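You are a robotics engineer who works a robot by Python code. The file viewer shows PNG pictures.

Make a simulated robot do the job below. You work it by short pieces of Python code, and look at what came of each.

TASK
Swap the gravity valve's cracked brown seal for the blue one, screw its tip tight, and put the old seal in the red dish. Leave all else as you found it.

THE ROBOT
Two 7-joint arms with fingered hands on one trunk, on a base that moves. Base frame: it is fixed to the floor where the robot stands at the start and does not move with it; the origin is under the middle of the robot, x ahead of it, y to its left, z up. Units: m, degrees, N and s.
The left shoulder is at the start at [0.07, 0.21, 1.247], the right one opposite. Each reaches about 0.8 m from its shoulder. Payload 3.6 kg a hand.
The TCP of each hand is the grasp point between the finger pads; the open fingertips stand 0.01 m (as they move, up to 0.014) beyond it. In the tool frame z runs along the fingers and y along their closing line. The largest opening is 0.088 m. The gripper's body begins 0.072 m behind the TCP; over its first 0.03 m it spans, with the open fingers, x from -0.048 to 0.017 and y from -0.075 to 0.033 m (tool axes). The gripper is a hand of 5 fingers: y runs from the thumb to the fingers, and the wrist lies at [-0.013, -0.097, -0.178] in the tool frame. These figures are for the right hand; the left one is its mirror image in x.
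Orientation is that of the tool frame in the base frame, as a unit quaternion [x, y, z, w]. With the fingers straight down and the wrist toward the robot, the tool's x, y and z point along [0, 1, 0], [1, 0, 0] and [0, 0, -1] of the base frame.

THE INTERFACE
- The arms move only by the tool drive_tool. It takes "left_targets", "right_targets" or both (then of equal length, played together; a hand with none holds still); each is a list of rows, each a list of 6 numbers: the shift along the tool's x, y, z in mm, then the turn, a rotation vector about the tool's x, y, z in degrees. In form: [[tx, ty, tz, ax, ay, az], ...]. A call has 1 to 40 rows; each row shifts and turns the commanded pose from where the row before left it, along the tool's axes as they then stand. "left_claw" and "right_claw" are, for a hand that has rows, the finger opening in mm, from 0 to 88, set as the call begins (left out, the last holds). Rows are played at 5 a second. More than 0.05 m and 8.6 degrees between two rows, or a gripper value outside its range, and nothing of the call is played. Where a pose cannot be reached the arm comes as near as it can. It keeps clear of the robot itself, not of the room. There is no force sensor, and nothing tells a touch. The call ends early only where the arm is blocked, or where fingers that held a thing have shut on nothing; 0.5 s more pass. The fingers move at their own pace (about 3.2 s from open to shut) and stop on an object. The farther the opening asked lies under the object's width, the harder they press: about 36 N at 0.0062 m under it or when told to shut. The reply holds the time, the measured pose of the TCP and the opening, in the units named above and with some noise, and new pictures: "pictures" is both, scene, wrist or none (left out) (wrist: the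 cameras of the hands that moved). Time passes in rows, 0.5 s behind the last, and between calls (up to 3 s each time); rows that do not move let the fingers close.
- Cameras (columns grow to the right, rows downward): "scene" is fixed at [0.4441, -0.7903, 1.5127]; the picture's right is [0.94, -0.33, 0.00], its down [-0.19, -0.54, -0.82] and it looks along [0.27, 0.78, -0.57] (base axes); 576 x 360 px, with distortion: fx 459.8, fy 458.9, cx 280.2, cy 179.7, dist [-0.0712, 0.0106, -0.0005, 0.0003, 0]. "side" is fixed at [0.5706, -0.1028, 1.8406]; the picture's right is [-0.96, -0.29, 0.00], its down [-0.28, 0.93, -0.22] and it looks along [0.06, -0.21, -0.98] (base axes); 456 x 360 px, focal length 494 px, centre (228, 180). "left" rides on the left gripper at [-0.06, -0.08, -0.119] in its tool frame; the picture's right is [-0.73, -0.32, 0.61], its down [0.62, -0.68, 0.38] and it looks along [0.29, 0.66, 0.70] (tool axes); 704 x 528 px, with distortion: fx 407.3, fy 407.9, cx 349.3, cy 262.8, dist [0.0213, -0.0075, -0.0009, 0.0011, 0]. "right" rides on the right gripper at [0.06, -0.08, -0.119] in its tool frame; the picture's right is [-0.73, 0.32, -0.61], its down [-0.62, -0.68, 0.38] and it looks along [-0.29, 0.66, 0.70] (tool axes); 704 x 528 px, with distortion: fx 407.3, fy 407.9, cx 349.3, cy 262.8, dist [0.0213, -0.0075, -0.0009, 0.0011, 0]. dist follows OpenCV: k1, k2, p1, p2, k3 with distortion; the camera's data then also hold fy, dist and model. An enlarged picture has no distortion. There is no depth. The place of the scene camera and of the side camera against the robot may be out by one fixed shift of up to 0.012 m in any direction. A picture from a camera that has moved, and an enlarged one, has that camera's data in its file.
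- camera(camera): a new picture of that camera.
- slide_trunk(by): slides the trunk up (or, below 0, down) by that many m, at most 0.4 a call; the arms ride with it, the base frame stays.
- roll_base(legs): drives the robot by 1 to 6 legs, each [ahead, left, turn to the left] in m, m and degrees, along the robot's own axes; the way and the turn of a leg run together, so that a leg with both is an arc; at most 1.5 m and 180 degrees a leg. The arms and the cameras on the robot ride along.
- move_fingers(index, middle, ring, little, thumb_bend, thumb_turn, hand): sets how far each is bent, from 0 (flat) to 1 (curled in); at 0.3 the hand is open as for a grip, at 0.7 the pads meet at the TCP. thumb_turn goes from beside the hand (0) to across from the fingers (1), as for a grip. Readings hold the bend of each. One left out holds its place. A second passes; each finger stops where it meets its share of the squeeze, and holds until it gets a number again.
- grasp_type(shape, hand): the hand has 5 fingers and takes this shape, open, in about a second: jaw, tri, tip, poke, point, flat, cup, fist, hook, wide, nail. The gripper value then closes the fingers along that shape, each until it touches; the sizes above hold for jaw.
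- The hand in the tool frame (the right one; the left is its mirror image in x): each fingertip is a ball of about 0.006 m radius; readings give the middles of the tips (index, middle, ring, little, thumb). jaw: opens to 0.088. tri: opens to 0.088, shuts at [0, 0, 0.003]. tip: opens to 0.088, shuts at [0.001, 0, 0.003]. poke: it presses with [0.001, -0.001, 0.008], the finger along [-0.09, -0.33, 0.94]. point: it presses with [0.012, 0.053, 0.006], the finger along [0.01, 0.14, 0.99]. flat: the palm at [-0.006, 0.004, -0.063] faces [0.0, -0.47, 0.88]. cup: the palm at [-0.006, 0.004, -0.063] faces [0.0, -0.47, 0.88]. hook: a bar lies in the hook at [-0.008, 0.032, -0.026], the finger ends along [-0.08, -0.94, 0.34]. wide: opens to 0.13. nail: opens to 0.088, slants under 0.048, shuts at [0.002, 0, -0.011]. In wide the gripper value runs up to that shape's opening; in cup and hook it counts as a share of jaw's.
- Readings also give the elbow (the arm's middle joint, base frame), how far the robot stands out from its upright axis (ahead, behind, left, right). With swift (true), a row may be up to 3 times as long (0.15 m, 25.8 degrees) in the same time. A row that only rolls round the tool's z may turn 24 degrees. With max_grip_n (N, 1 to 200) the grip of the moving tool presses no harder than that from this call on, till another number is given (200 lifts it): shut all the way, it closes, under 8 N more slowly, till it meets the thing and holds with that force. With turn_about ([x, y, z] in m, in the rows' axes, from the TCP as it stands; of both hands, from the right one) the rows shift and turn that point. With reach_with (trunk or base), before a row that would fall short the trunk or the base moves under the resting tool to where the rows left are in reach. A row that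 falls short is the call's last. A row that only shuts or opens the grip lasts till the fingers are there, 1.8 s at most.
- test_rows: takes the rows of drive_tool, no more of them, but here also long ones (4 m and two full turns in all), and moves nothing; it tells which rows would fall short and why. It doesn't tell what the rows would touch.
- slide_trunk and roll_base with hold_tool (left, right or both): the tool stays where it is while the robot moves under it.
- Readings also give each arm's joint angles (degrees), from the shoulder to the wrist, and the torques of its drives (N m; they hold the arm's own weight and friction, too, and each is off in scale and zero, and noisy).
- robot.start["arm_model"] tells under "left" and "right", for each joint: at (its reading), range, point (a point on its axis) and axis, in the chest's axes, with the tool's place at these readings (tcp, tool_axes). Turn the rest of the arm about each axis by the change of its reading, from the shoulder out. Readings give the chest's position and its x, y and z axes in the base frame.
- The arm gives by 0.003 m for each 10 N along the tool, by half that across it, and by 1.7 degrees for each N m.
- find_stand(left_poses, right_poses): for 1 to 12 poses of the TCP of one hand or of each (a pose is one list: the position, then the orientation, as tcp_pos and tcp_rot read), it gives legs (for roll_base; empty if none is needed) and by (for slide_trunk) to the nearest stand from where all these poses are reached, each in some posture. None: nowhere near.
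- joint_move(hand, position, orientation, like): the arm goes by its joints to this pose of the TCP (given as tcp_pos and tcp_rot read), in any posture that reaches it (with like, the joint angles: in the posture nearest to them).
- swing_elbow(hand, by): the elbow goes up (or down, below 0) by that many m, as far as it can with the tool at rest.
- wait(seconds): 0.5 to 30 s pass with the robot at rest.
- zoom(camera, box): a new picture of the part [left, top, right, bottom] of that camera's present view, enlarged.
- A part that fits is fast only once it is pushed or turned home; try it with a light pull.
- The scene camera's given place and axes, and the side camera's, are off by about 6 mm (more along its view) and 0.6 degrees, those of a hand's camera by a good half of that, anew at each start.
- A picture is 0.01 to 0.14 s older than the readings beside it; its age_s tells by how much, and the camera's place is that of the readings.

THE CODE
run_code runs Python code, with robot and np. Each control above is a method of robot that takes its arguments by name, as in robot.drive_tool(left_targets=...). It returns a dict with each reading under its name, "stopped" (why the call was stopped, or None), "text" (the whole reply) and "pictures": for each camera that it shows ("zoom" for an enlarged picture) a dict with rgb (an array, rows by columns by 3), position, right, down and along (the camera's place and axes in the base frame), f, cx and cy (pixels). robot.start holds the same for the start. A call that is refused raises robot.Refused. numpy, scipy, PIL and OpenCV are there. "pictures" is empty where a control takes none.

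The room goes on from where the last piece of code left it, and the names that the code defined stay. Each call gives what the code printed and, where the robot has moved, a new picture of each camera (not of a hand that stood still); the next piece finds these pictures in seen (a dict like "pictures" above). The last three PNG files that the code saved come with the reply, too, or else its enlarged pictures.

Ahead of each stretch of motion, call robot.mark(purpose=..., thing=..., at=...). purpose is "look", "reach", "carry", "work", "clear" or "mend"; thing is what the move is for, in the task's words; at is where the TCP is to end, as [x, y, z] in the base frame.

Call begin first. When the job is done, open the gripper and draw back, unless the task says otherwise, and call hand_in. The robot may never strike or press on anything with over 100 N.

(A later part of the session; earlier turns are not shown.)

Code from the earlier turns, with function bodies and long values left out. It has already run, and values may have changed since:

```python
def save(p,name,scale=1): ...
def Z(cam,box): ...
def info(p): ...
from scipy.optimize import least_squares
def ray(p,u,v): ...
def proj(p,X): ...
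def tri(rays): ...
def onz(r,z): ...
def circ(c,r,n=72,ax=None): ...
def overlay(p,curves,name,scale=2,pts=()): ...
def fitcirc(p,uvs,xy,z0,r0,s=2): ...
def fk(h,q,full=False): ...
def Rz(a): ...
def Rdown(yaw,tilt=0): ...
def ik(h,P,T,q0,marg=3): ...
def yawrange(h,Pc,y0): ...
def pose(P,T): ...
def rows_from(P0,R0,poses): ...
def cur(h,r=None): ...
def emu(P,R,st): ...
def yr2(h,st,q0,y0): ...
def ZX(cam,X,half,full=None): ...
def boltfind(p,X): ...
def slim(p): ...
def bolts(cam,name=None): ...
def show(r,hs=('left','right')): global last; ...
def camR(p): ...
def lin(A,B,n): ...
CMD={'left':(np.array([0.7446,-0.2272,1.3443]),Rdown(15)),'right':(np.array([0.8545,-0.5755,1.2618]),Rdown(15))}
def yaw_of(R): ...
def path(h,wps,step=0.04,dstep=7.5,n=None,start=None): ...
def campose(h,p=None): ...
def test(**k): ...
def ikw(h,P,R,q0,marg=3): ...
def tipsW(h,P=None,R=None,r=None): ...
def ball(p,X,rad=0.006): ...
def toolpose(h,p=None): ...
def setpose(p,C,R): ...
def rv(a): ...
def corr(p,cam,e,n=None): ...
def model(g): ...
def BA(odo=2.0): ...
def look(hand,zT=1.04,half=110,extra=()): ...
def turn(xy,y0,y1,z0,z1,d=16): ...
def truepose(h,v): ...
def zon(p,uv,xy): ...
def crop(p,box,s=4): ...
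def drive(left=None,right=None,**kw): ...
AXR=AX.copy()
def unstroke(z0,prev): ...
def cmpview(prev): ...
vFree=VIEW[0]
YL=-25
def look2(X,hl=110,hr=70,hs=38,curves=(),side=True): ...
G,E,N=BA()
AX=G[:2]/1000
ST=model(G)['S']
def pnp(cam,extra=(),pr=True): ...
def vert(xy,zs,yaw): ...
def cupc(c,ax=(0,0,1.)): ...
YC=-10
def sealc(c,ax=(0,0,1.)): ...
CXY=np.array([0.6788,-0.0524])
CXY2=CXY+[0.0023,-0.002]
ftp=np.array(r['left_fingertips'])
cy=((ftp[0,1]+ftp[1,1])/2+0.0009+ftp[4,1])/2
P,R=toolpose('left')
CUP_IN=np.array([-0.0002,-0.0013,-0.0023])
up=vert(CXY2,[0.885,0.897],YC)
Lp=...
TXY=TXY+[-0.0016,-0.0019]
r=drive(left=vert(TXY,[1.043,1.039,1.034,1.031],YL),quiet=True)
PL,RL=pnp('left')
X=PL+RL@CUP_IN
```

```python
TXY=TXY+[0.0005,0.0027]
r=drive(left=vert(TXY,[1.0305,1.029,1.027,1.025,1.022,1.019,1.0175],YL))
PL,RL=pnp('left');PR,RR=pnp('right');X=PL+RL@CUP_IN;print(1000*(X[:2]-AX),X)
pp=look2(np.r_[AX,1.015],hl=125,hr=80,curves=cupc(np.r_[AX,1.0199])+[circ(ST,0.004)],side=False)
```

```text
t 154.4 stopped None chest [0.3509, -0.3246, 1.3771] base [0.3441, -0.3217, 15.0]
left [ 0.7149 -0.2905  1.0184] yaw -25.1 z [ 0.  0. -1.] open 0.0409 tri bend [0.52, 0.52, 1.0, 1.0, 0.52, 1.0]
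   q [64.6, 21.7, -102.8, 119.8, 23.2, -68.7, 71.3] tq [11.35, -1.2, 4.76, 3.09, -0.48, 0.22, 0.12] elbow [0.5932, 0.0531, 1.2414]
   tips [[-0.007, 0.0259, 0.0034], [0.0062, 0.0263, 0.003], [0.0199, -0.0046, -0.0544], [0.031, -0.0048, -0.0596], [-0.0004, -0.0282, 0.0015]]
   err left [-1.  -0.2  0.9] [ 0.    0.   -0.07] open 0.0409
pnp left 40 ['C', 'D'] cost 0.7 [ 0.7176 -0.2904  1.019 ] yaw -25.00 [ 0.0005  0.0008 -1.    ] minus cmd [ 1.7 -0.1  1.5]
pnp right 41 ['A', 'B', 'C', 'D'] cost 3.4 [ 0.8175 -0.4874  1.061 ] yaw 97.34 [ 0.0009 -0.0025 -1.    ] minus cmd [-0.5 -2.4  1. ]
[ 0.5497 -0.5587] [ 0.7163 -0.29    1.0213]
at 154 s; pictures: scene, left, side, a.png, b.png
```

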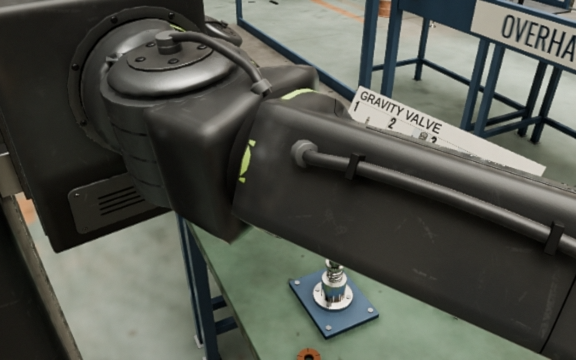

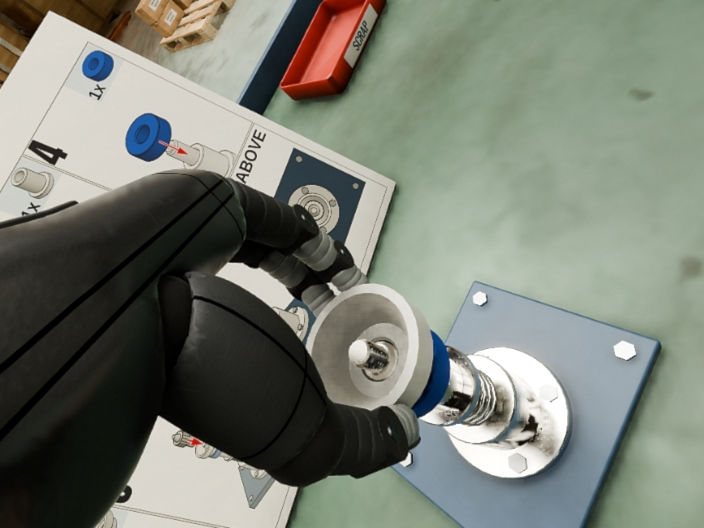

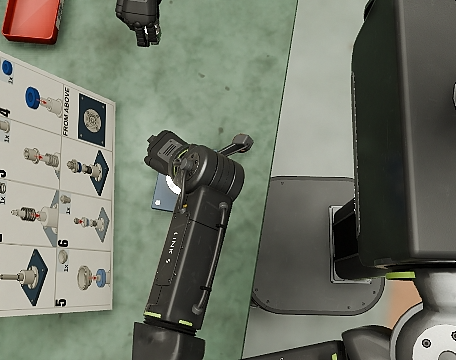

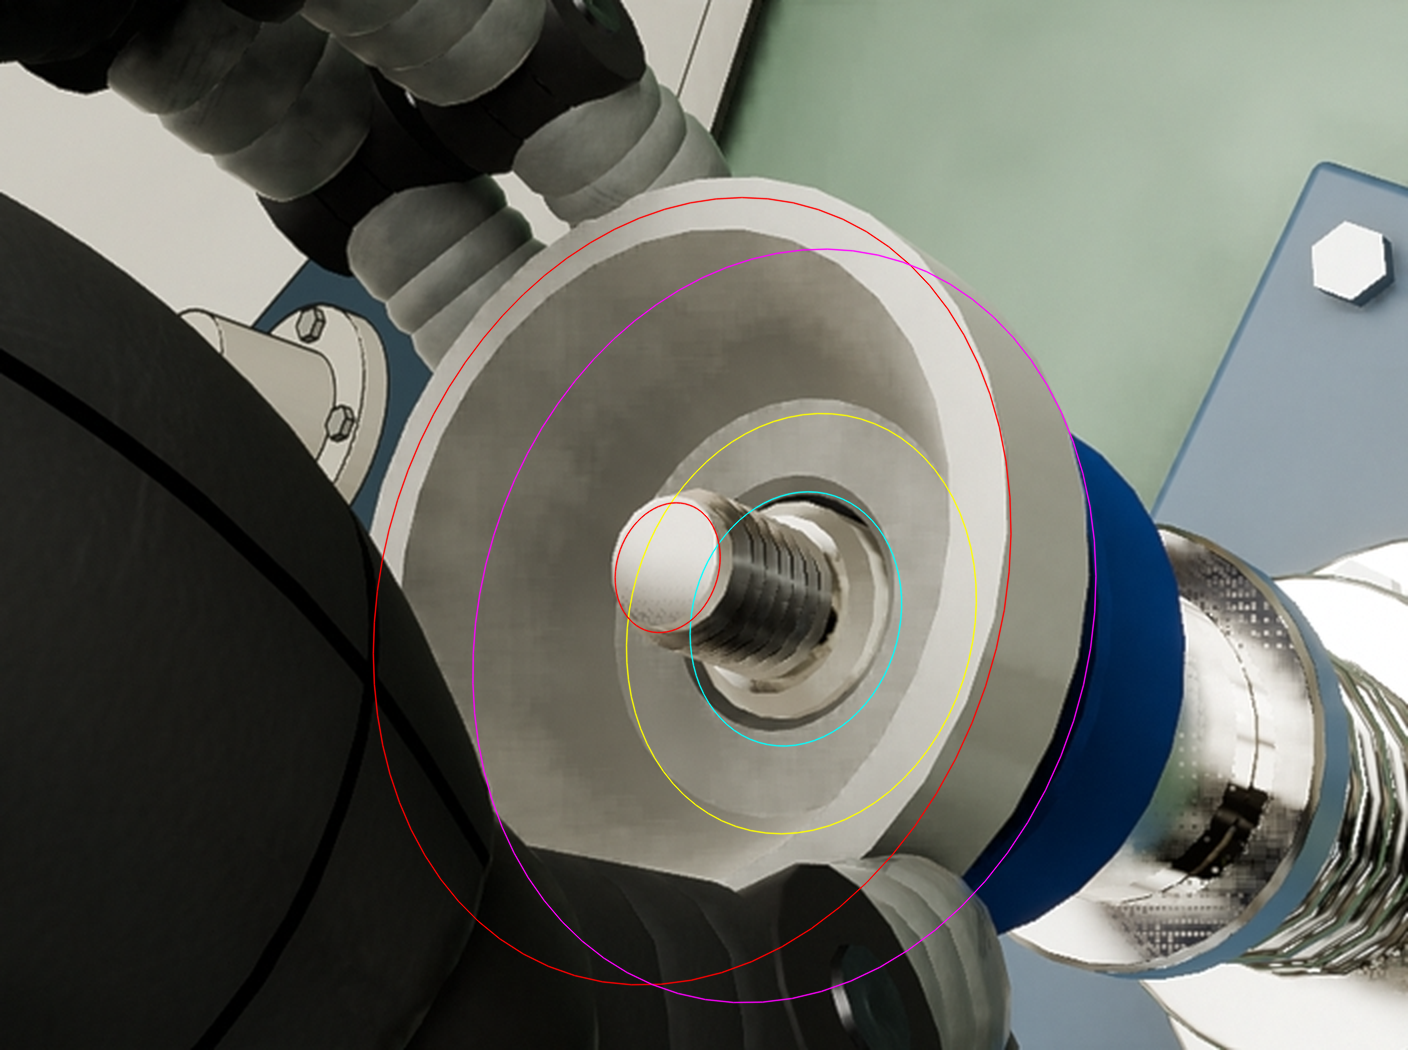

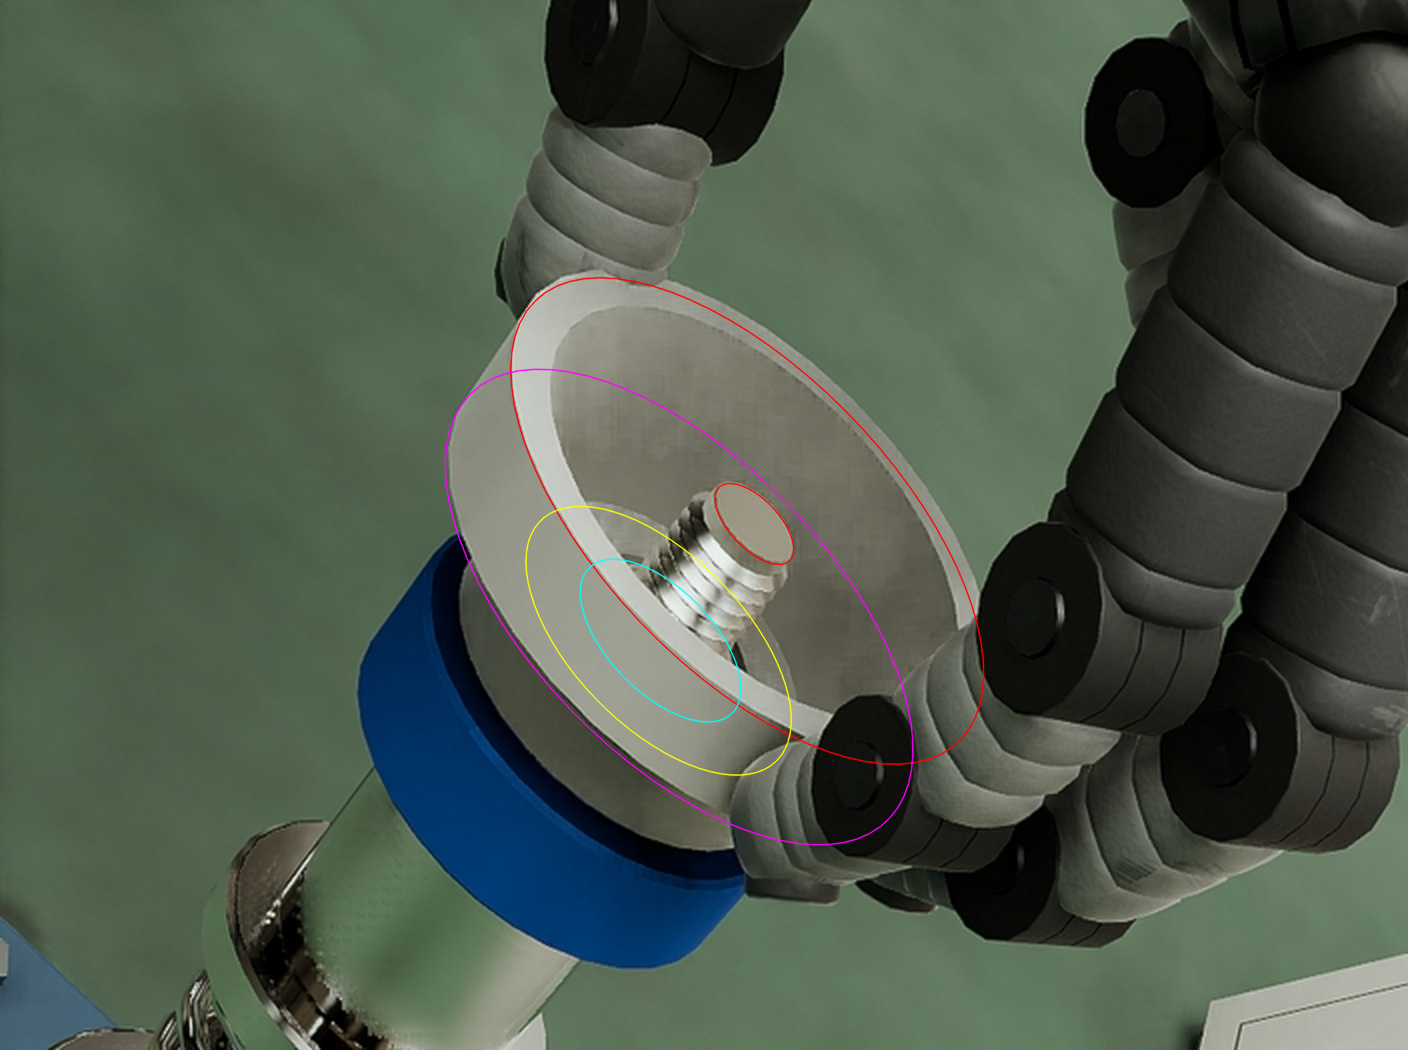

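```python
st=(np.r_[TXY+[-0.0004,0.0003],1.016],Rdown(YL))
Lp=path('left',[(np.r_[TXY,1.05],Rdown(YL)),([0.70,-0.21,1.085],Rdown(-38)),([0.655,-0.06,1.10],Rdown(-65))],step=0.04,start=st)
Rp=[CMD['right']]*3+path('right',[([0.77,-0.39,1.08],Rdown(158)),(np.r_[AXR+[0.004,-0.008],1.078],Rdown(220)),(np.r_[AXR,1.066],Rdown(231)),(np.r_[AXR,1.056],Rdown(232))],dstep=8.2,step=0.02)
t=test(left=[st]+Lp,right=[CMD['right']]+Rp);print(len(Lp),len(Rp),t);assert 'short' not in t
r=drive(left=[st],quiet=True)
robot.mark(purpose='clear',thing="the valve's white cup",at=[0.655,-0.06,1.10])
r=drive(left=[CMD['left']],left_claw=62,quiet=True)
robot.mark(purpose='carry',thing="the valve's tip",at=[float(AX[0]),float(AX[1]),1.043])
r=drive(left=Lp,right=Rp)
PL,RL=pnp('left');PR,RR=pnp('right')
Pf,Rf=truepose('right',vFree);TIP_IN=Rf.T@(np.r_[AX,1.0624]-Pf);print(Pf,TIP_IN)
def tipc(c,ax=(0,0,1.)):
    ax=np.array(ax);ax=ax/np.linalg.norm(ax);return [circ(c,0.004,ax=ax),circ(c-ax*0.0102,0.0077,ax=ax),circ(c-ax*0.026,0.014,ax=ax),circ(c-ax*0.047,0.009,ax=ax)]
pp=look2(np.r_[AX,1.045],hl=75,hr=110,curves=tipc(PR+RR@TIP_IN,-RR[:,2])+[circ(ST,0.004),circ(np.r_[AX,1.0199],0.024)],side=False)
```

```text
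9 22 every row is in reach
   err left [-0.9  1.6  1.9] [ 0.    0.   -0.07] open 0.0409
   err left [-1.8  0.1  0.7] [ 0.    0.   -0.07] open 0.0608
t 162.1 stopped None chest [0.3511, -0.3217, 1.3758] base [0.3441, -0.3217, 15.0]
left [ 0.6498 -0.0549  1.1007] yaw -65.0 z [-0.0004  0.002  -1.    ] open 0.0609 tri bend [0.42, 0.42, 0.95, 0.96, 0.42, 0.99]
   q [94.2, 73.3, -115.5, 129.5, 97.3, -39.8, -33.9] tq [8.09, -0.76, 4.35, 1.7, 0.17, 0.25, 0.14] elbow [0.3977, 0.2047, 1.3703]
   tips [[-0.0081, 0.0375, 0.0034], [0.0069, 0.0378, 0.0037], [0.0212, -0.0053, -0.0464], [0.0305, -0.0066, -0.0523], [0.0006, -0.0376, 0.002]]
right [ 0.7133 -0.2907  1.0561] yaw -127.7 z [-0.0006 -0.0019 -1.    ] open 0.0173 tri bend [0.62, 0.62, 1.0, 1.0, 0.6, 1.0]
   q [100.4, 6.2, -129.1, 96.5, 124.2, -80.1, -144.7] tq [12.24, 1.15, 4.14, -2.13, 0.28, -0.52, -0.07] elbow [0.7661, -0.442, 1.4181]
   tips [[0.0074, 0.0143, 0.0034], [-0.0084, 0.0151, 0.0027], [-0.0208, -0.0045, -0.0549], [-0.0314, -0.0048, -0.0591], [0.0004, -0.0173, 0.0018]]
   err left [-5.2  5.1  0.7] [ 0.11  0.02 -0.04] open 0.0609
   err right [-2.3 -1.2  0.1] [-0.11  0.04  0.33] open 0.0173
pnp left 42 ['A', 'B', 'C'] cost 0.7 [ 0.6511 -0.0559  1.1005] yaw -64.91 [-0.0005  0.0001 -1.    ] minus cmd [-3.9  4.1  0.5]
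pnp right 43 ['B', 'C', 'D'] cost 2.9 [ 0.714  -0.2913  1.0566] yaw -127.73 [ 0.0009 -0.0029 -1.    ] minus cmd [-1.6 -1.8  0.6]
[ 0.7147 -0.2899  1.0458] [ 0.0006 -0.001  -0.0166]
at 162 s; pictures: scene, right, left, side, a.png, b.png
```

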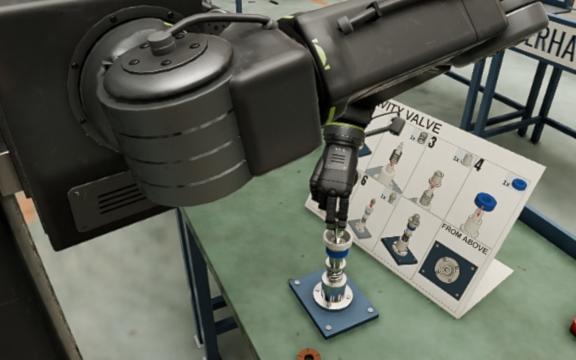

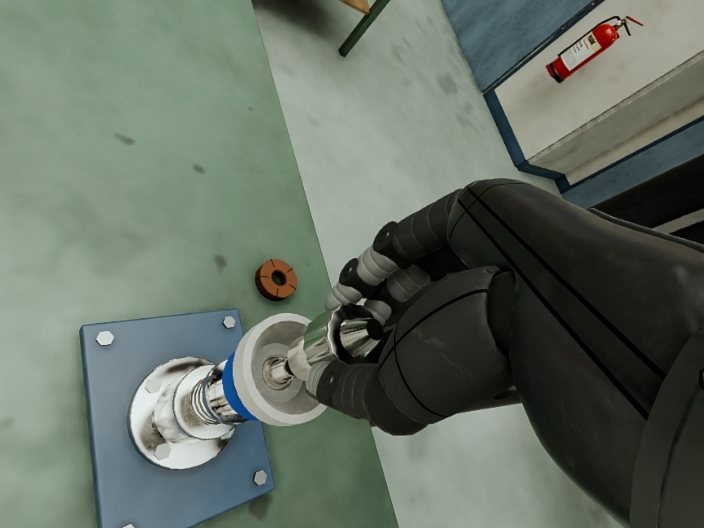

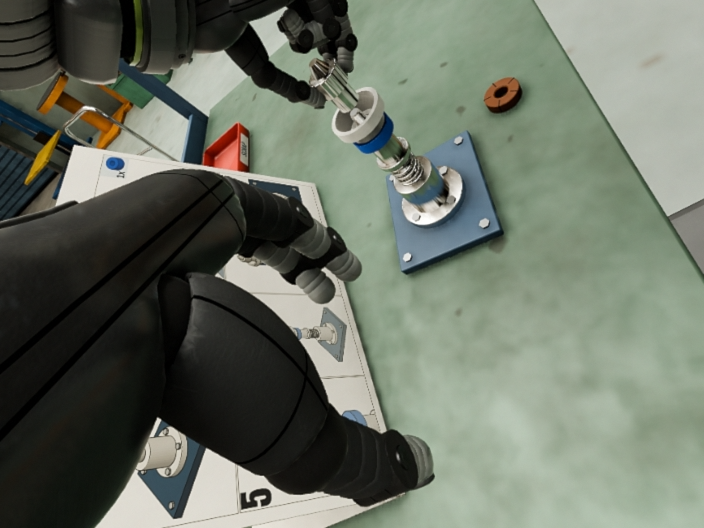

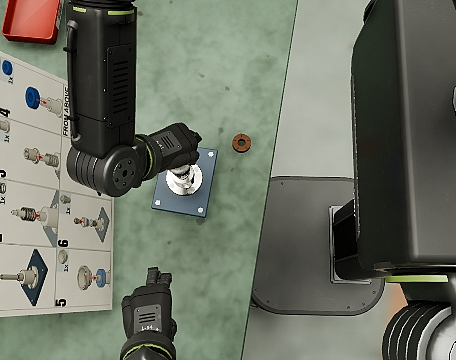

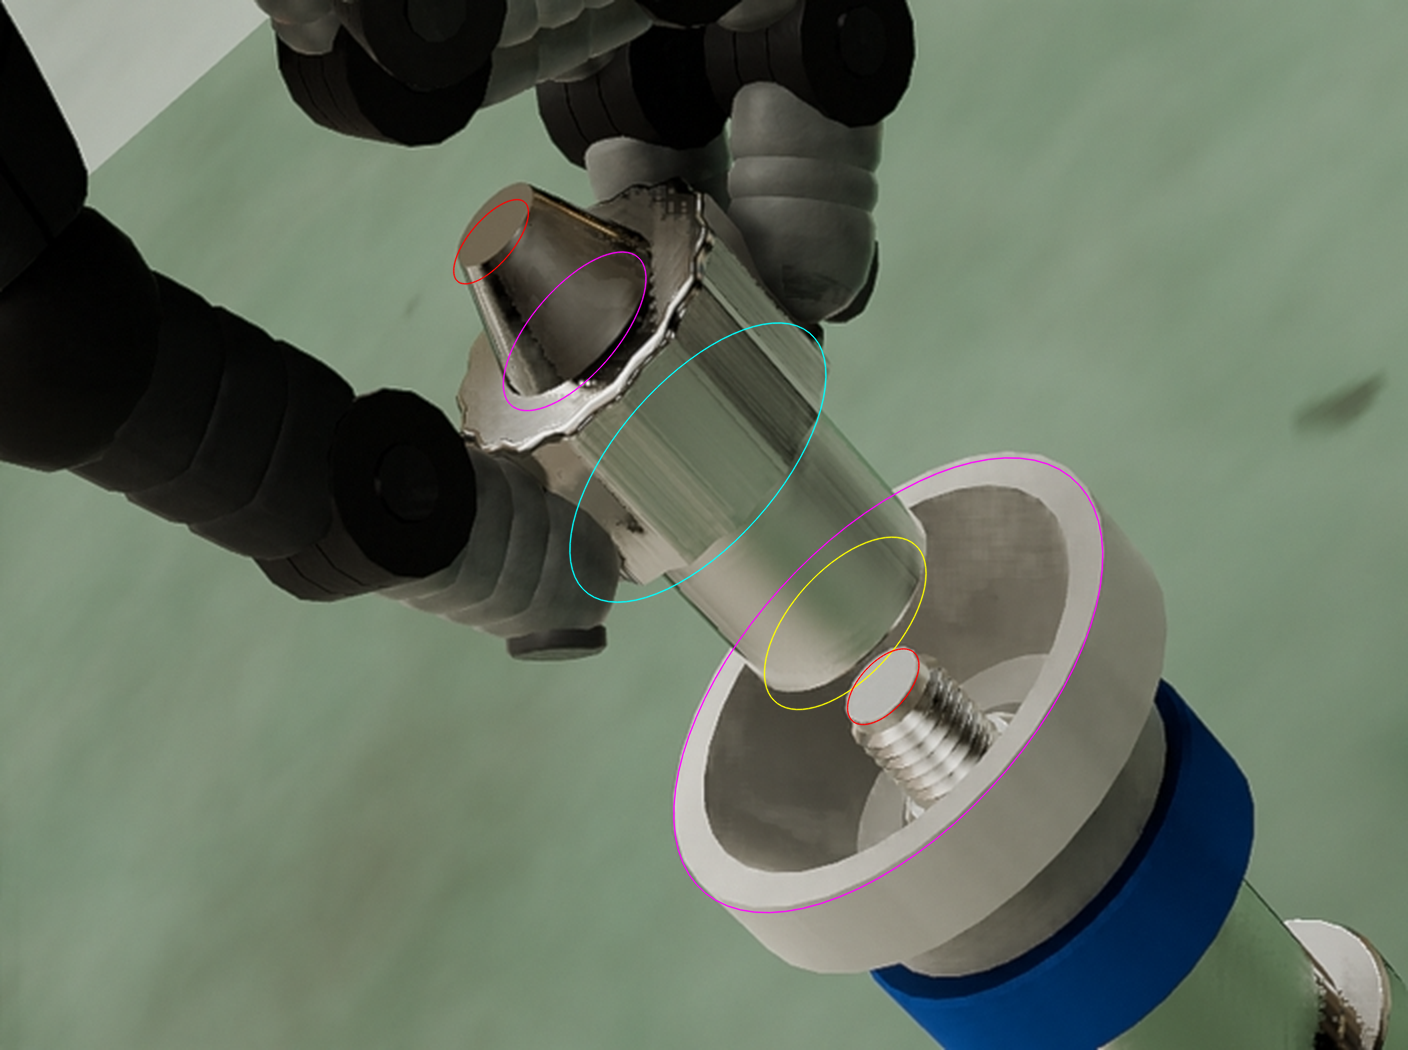

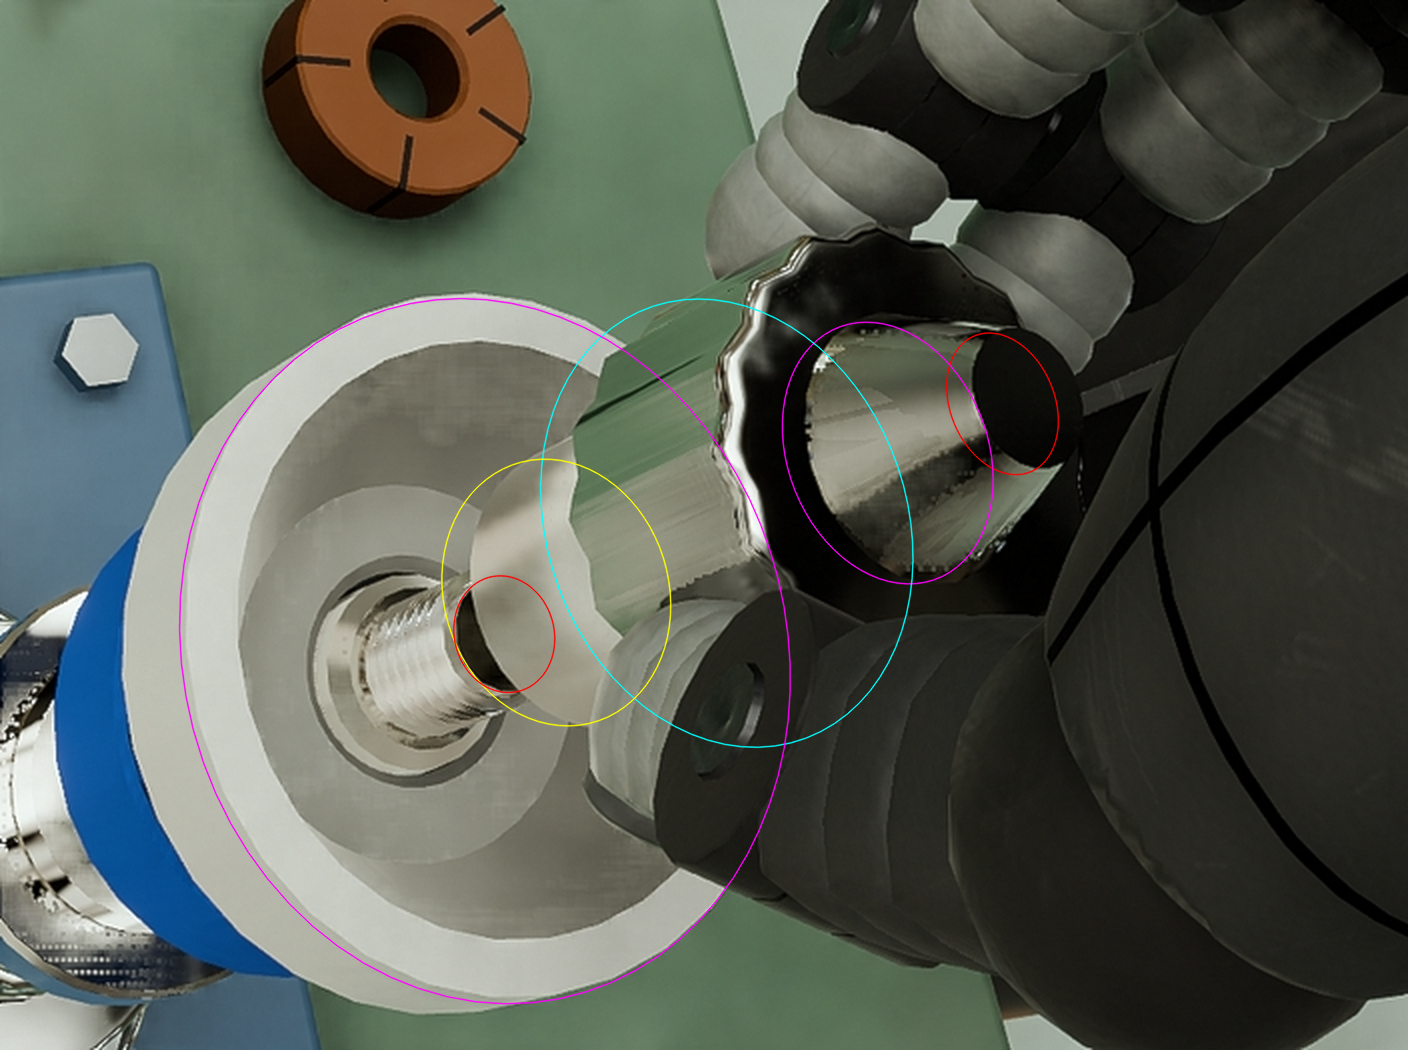

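```python
def fittip(pp,top,bot):
    X,res=tri([ray(pp[c],top[c][0]/2,top[c][1]/2) for c in top]);print('top',X,res,1000*(X[:2]-AX))
    def f(q):
        c=q[:3]/1000;out=[]
        for cam,uvs in bot.items():
            for u,v in uvs: out.append(1000*np.linalg.norm(onz(ray(pp[cam],u/2,v/2),c[2])[:2]-c[:2])-q[3])
        return out+[(q[3]-9)*0.5]
    o=least_squares(f,np.r_[X*1000-[0,0,47],9]);B=o.x[:3]/1000
    print('bottom',B,'r',o.x[3],1000*(B[:2]-AX),'len',1000*(X[2]-B[2]),'lean deg',np.degrees((X-B)[:2]/(X[2]-B[2])),np.round(o.fun,2));return X,B
X,B=fittip(pp,{'left':(495,225),'right':(1028,397)},{'left':[(926,545),(918,585),(885,635),(845,672),(800,691),(768,682)],'right':[(471,560),(480,510),(510,468),(478,625),(510,683),(560,720)]})
TIP_IN=RR.T@(X-PR);BOT_IN=RR.T@(B-PR);print(TIP_IN,BOT_IN)
PR2,RR2=pnp('right')
```

```text
top [ 0.7138 -0.2909  1.074 ] [array([-0., -0.,  0.]), array([ 0.,  0., -0.])] [-1.8916 -1.4445]
bottom [ 0.7139 -0.2908  1.0283] r 9.428537842361765 [-1.8731 -1.3862] len 45.61867531838648 lean deg [-0.0233 -0.0731] [-0.01  0.06 -0.12  0.04  0.02 -0.15 -0.15  0.07  0.12 -0.02  0.09  0.16  0.21]
[-0.0003 -0.0002 -0.0174] [-0.0005 -0.0004  0.0282]
pnp right 44 ['B', 'C', 'D'] cost 2.9 [ 0.714  -0.2913  1.0566] yaw -127.73 [ 0.0009 -0.0029 -1.    ] minus cmd [-1.6 -1.8  0.6]
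at 162 s; pictures: 641_zoom.png, 642_zoom.png, 643_zoom.png
```

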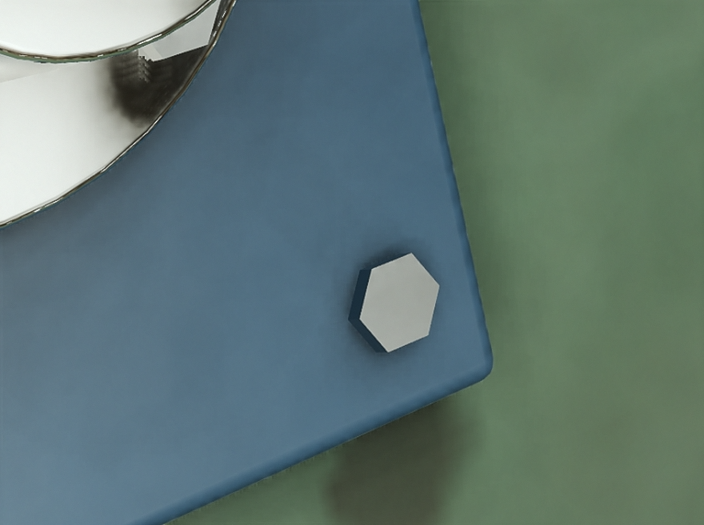

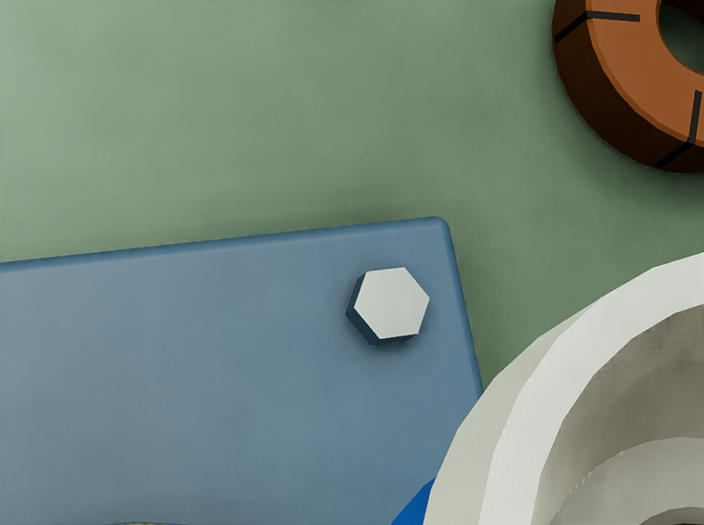

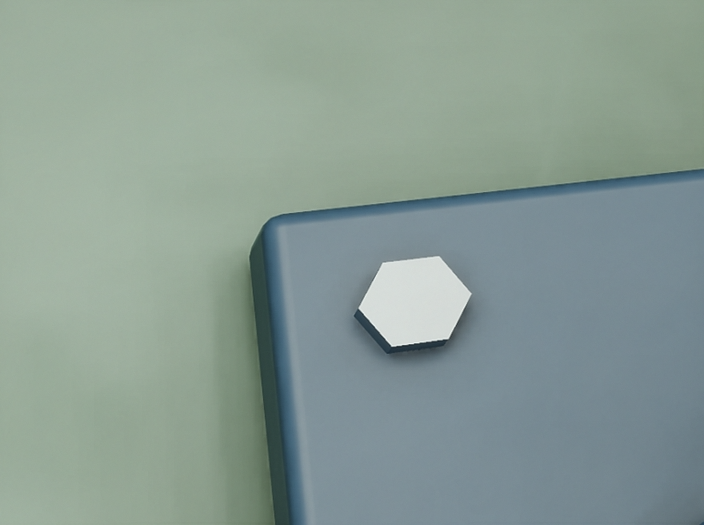

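```python
RXY=AXR+[0.0015,0.0009]
r=drive(right=vert(RXY,[1.053,1.0505,1.0495],232),quiet=True)
def tipstate():
    global PL,RL,PR,RR,pp
    PL,RL=pnp('left',pr=False);PR,RR=pnp('right');X=PR+RR@TIP_IN;B=PR+RR@BOT_IN
    print('top',X,1000*(X[:2]-AX),'bottom',B,1000*(B[:2]-AX))
    ax=(X-B)/np.linalg.norm(X-B)
    pp=look2(np.r_[AX,1.04],hl=75,hr=110,curves=[circ(X,0.004,ax=ax),circ(B,0.0094,ax=ax),circ(model(G)['T'],0.004),circ(ST,0.004)],side=False)
    return X,B
X,B=tipstate()
```

```text
err right [-3.4 -0.8  0.3] [-0.11  0.04  0.3 ] open 0.0173
pnp right 46 ['B', 'C', 'D'] cost 0.2 [ 0.7145 -0.2908  1.0505] yaw -127.74 [ 0.0004 -0.0033 -1.    ] minus cmd [-2.6 -2.2  1. ]
top [ 0.7143 -0.2904  1.0679] [-1.3904 -0.91  ] bottom [ 0.7143 -0.2903  1.0223] [-1.3934 -0.8722]
at 163 s; pictures: scene, right, side, a.png, b.png
```

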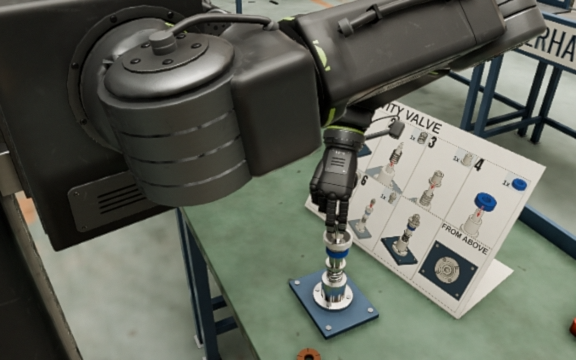

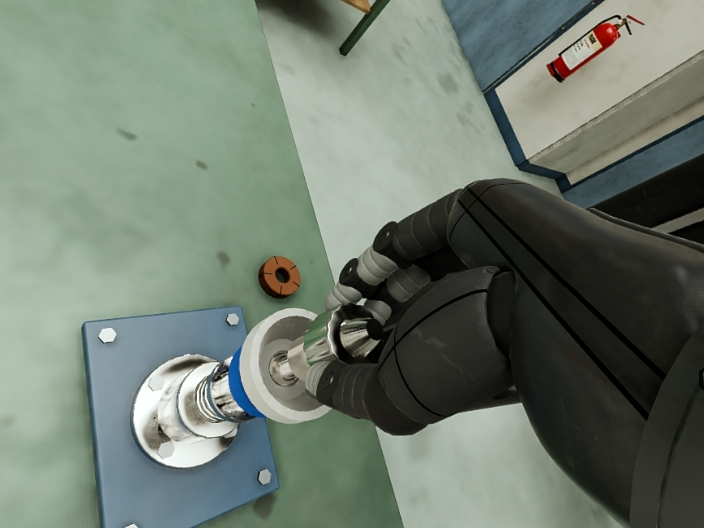

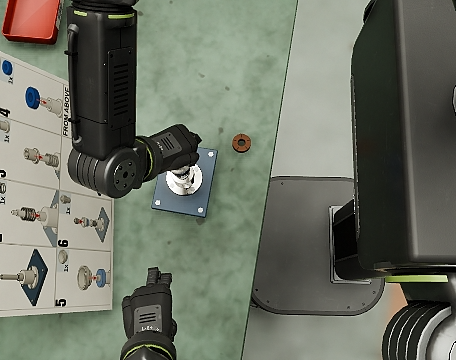

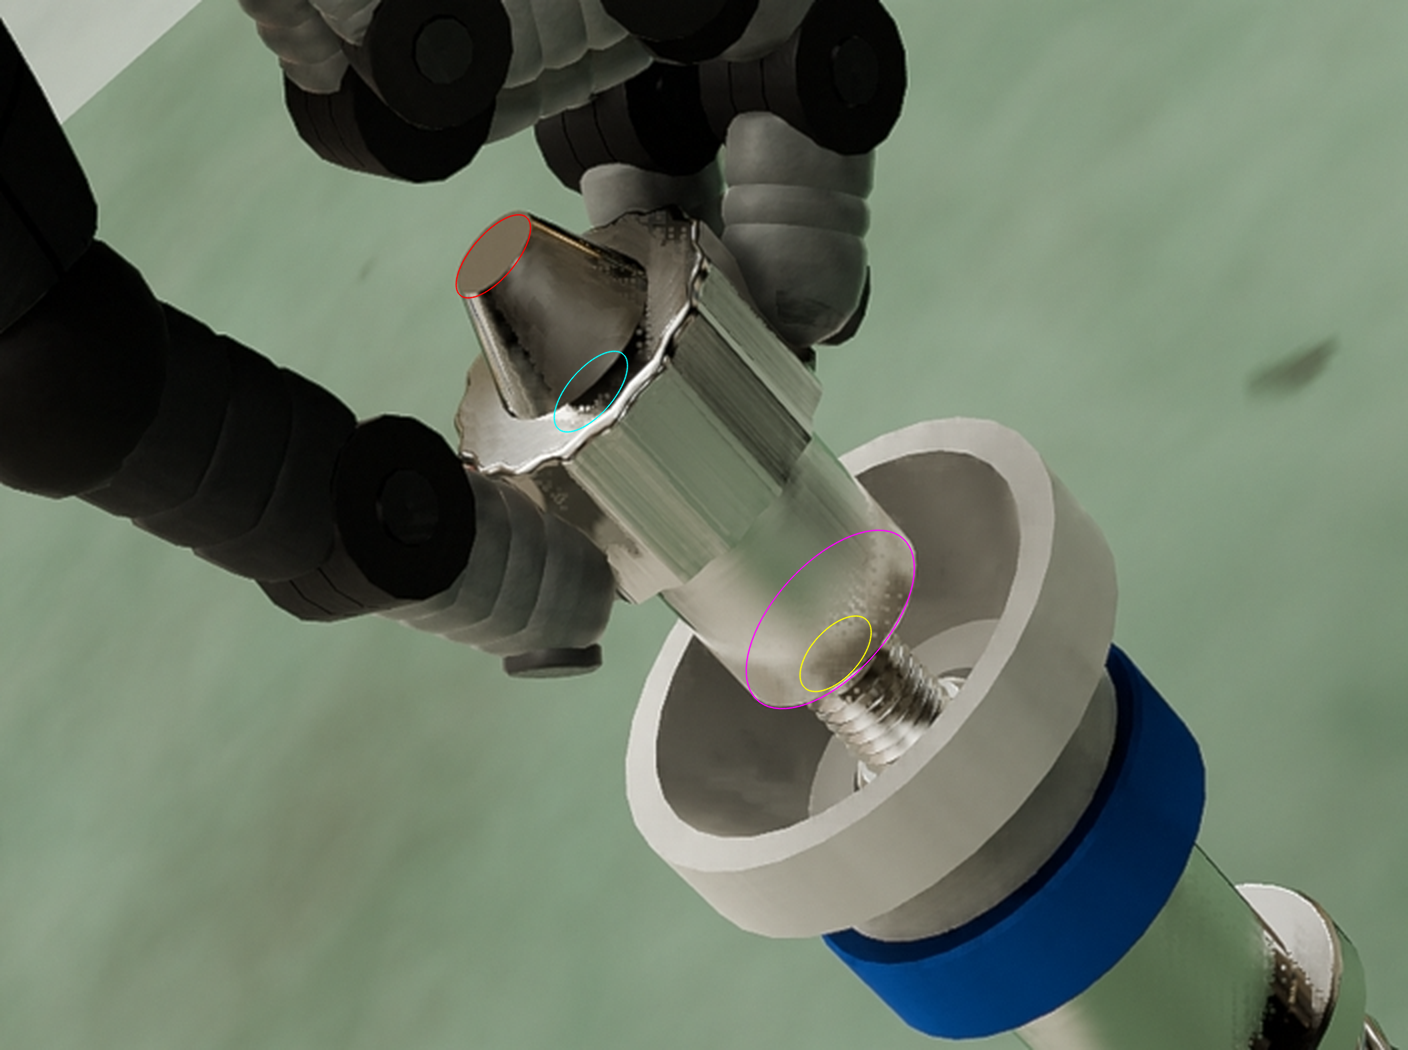

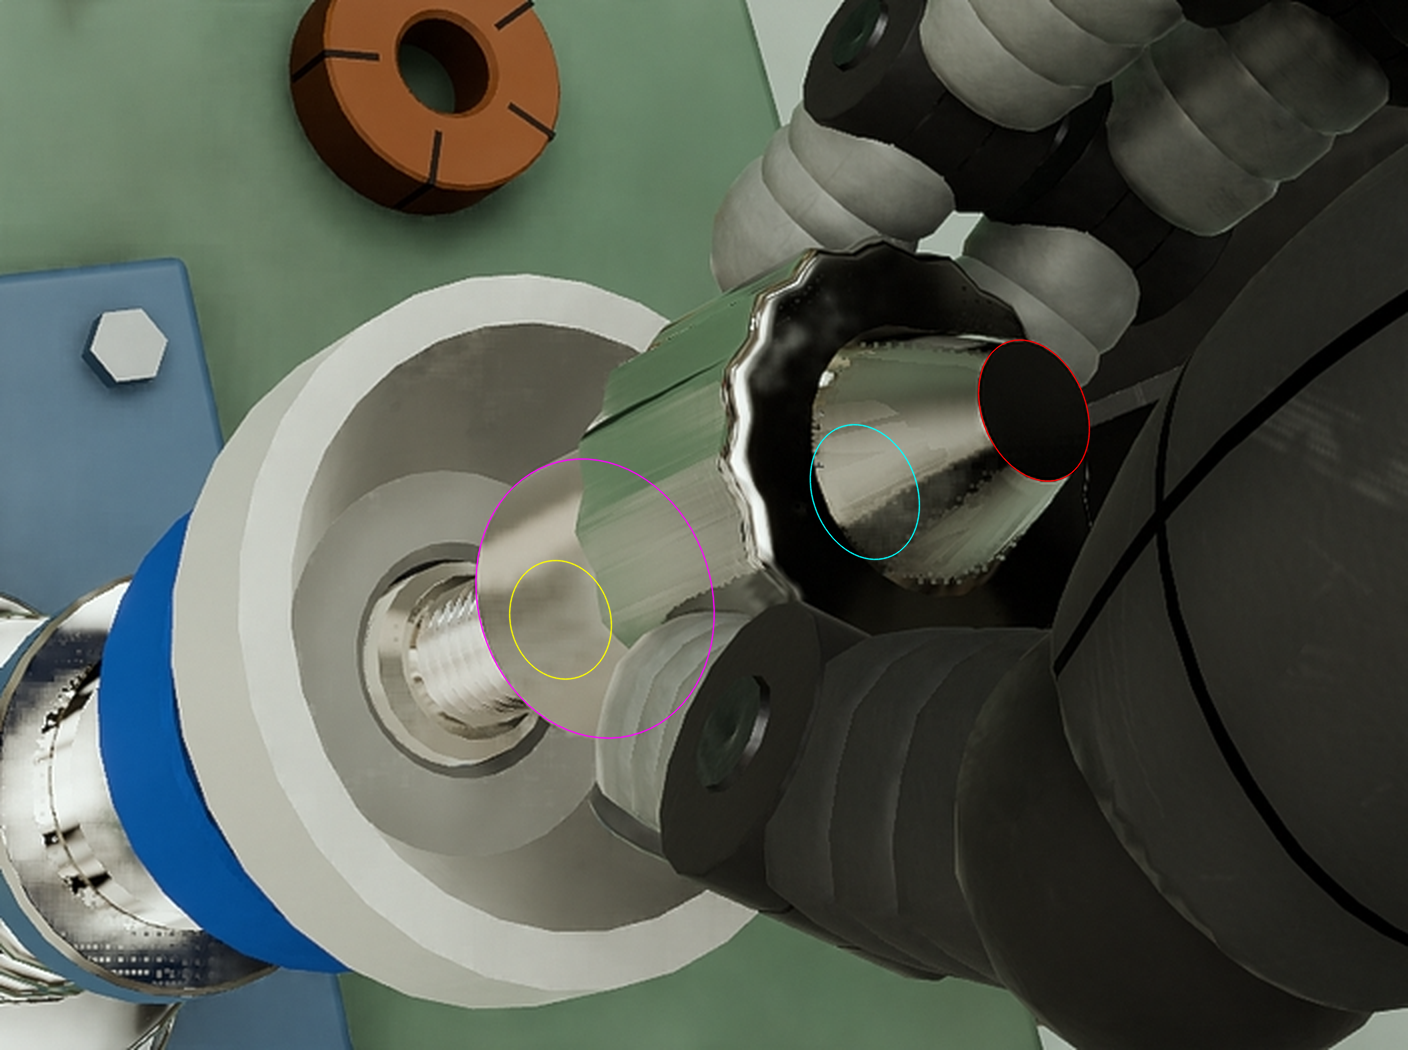

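```python
RXY=RXY+[0.0012,0.0008]
r=drive(right=vert(RXY,[1.0488,1.0478,1.0466,1.045,1.043,1.0412],232))
X,B=tipstate()
```

```text
t 164.5 stopped None chest [0.349, -0.3219, 1.3757] base [0.3441, -0.3217, 15.0]
right [ 0.716  -0.289   1.0428] yaw -127.7 z [-0.0013 -0.0038 -1.    ] open 0.0173 tri bend [0.62, 0.61, 1.0, 1.0, 0.6, 1.0]
   q [98.1, 5.5, -129.5, 94.1, 123.1, -80.0, -145.4] tq [12.96, 0.94, 4.48, -3.55, -0.43, -0.14, 0.02] elbow [0.7683, -0.4341, 1.4023]
   tips [[0.0074, 0.0143, 0.0034], [-0.0077, 0.0163, 0.0034], [-0.0208, -0.0045, -0.0549], [-0.0314, -0.0048, -0.0591], [-0.0007, -0.0159, 0.0022]]
   err right [-2.3 -1.2  1.6] [-0.22  0.07  0.3 ] open 0.0173
pnp right 48 ['B', 'C', 'D'] cost 0.8 [ 0.7163 -0.2897  1.0427] yaw -127.77 [-0.0002 -0.004  -1.    ] minus cmd [-2.  -1.9  1.5]
top [ 0.7161 -0.2893  1.0601] [0.411  0.1805] bottom [ 0.7161 -0.2893  1.0144] [0.3807 0.1865]
at 164 s; pictures: scene, right, side, a.png, b.png
```

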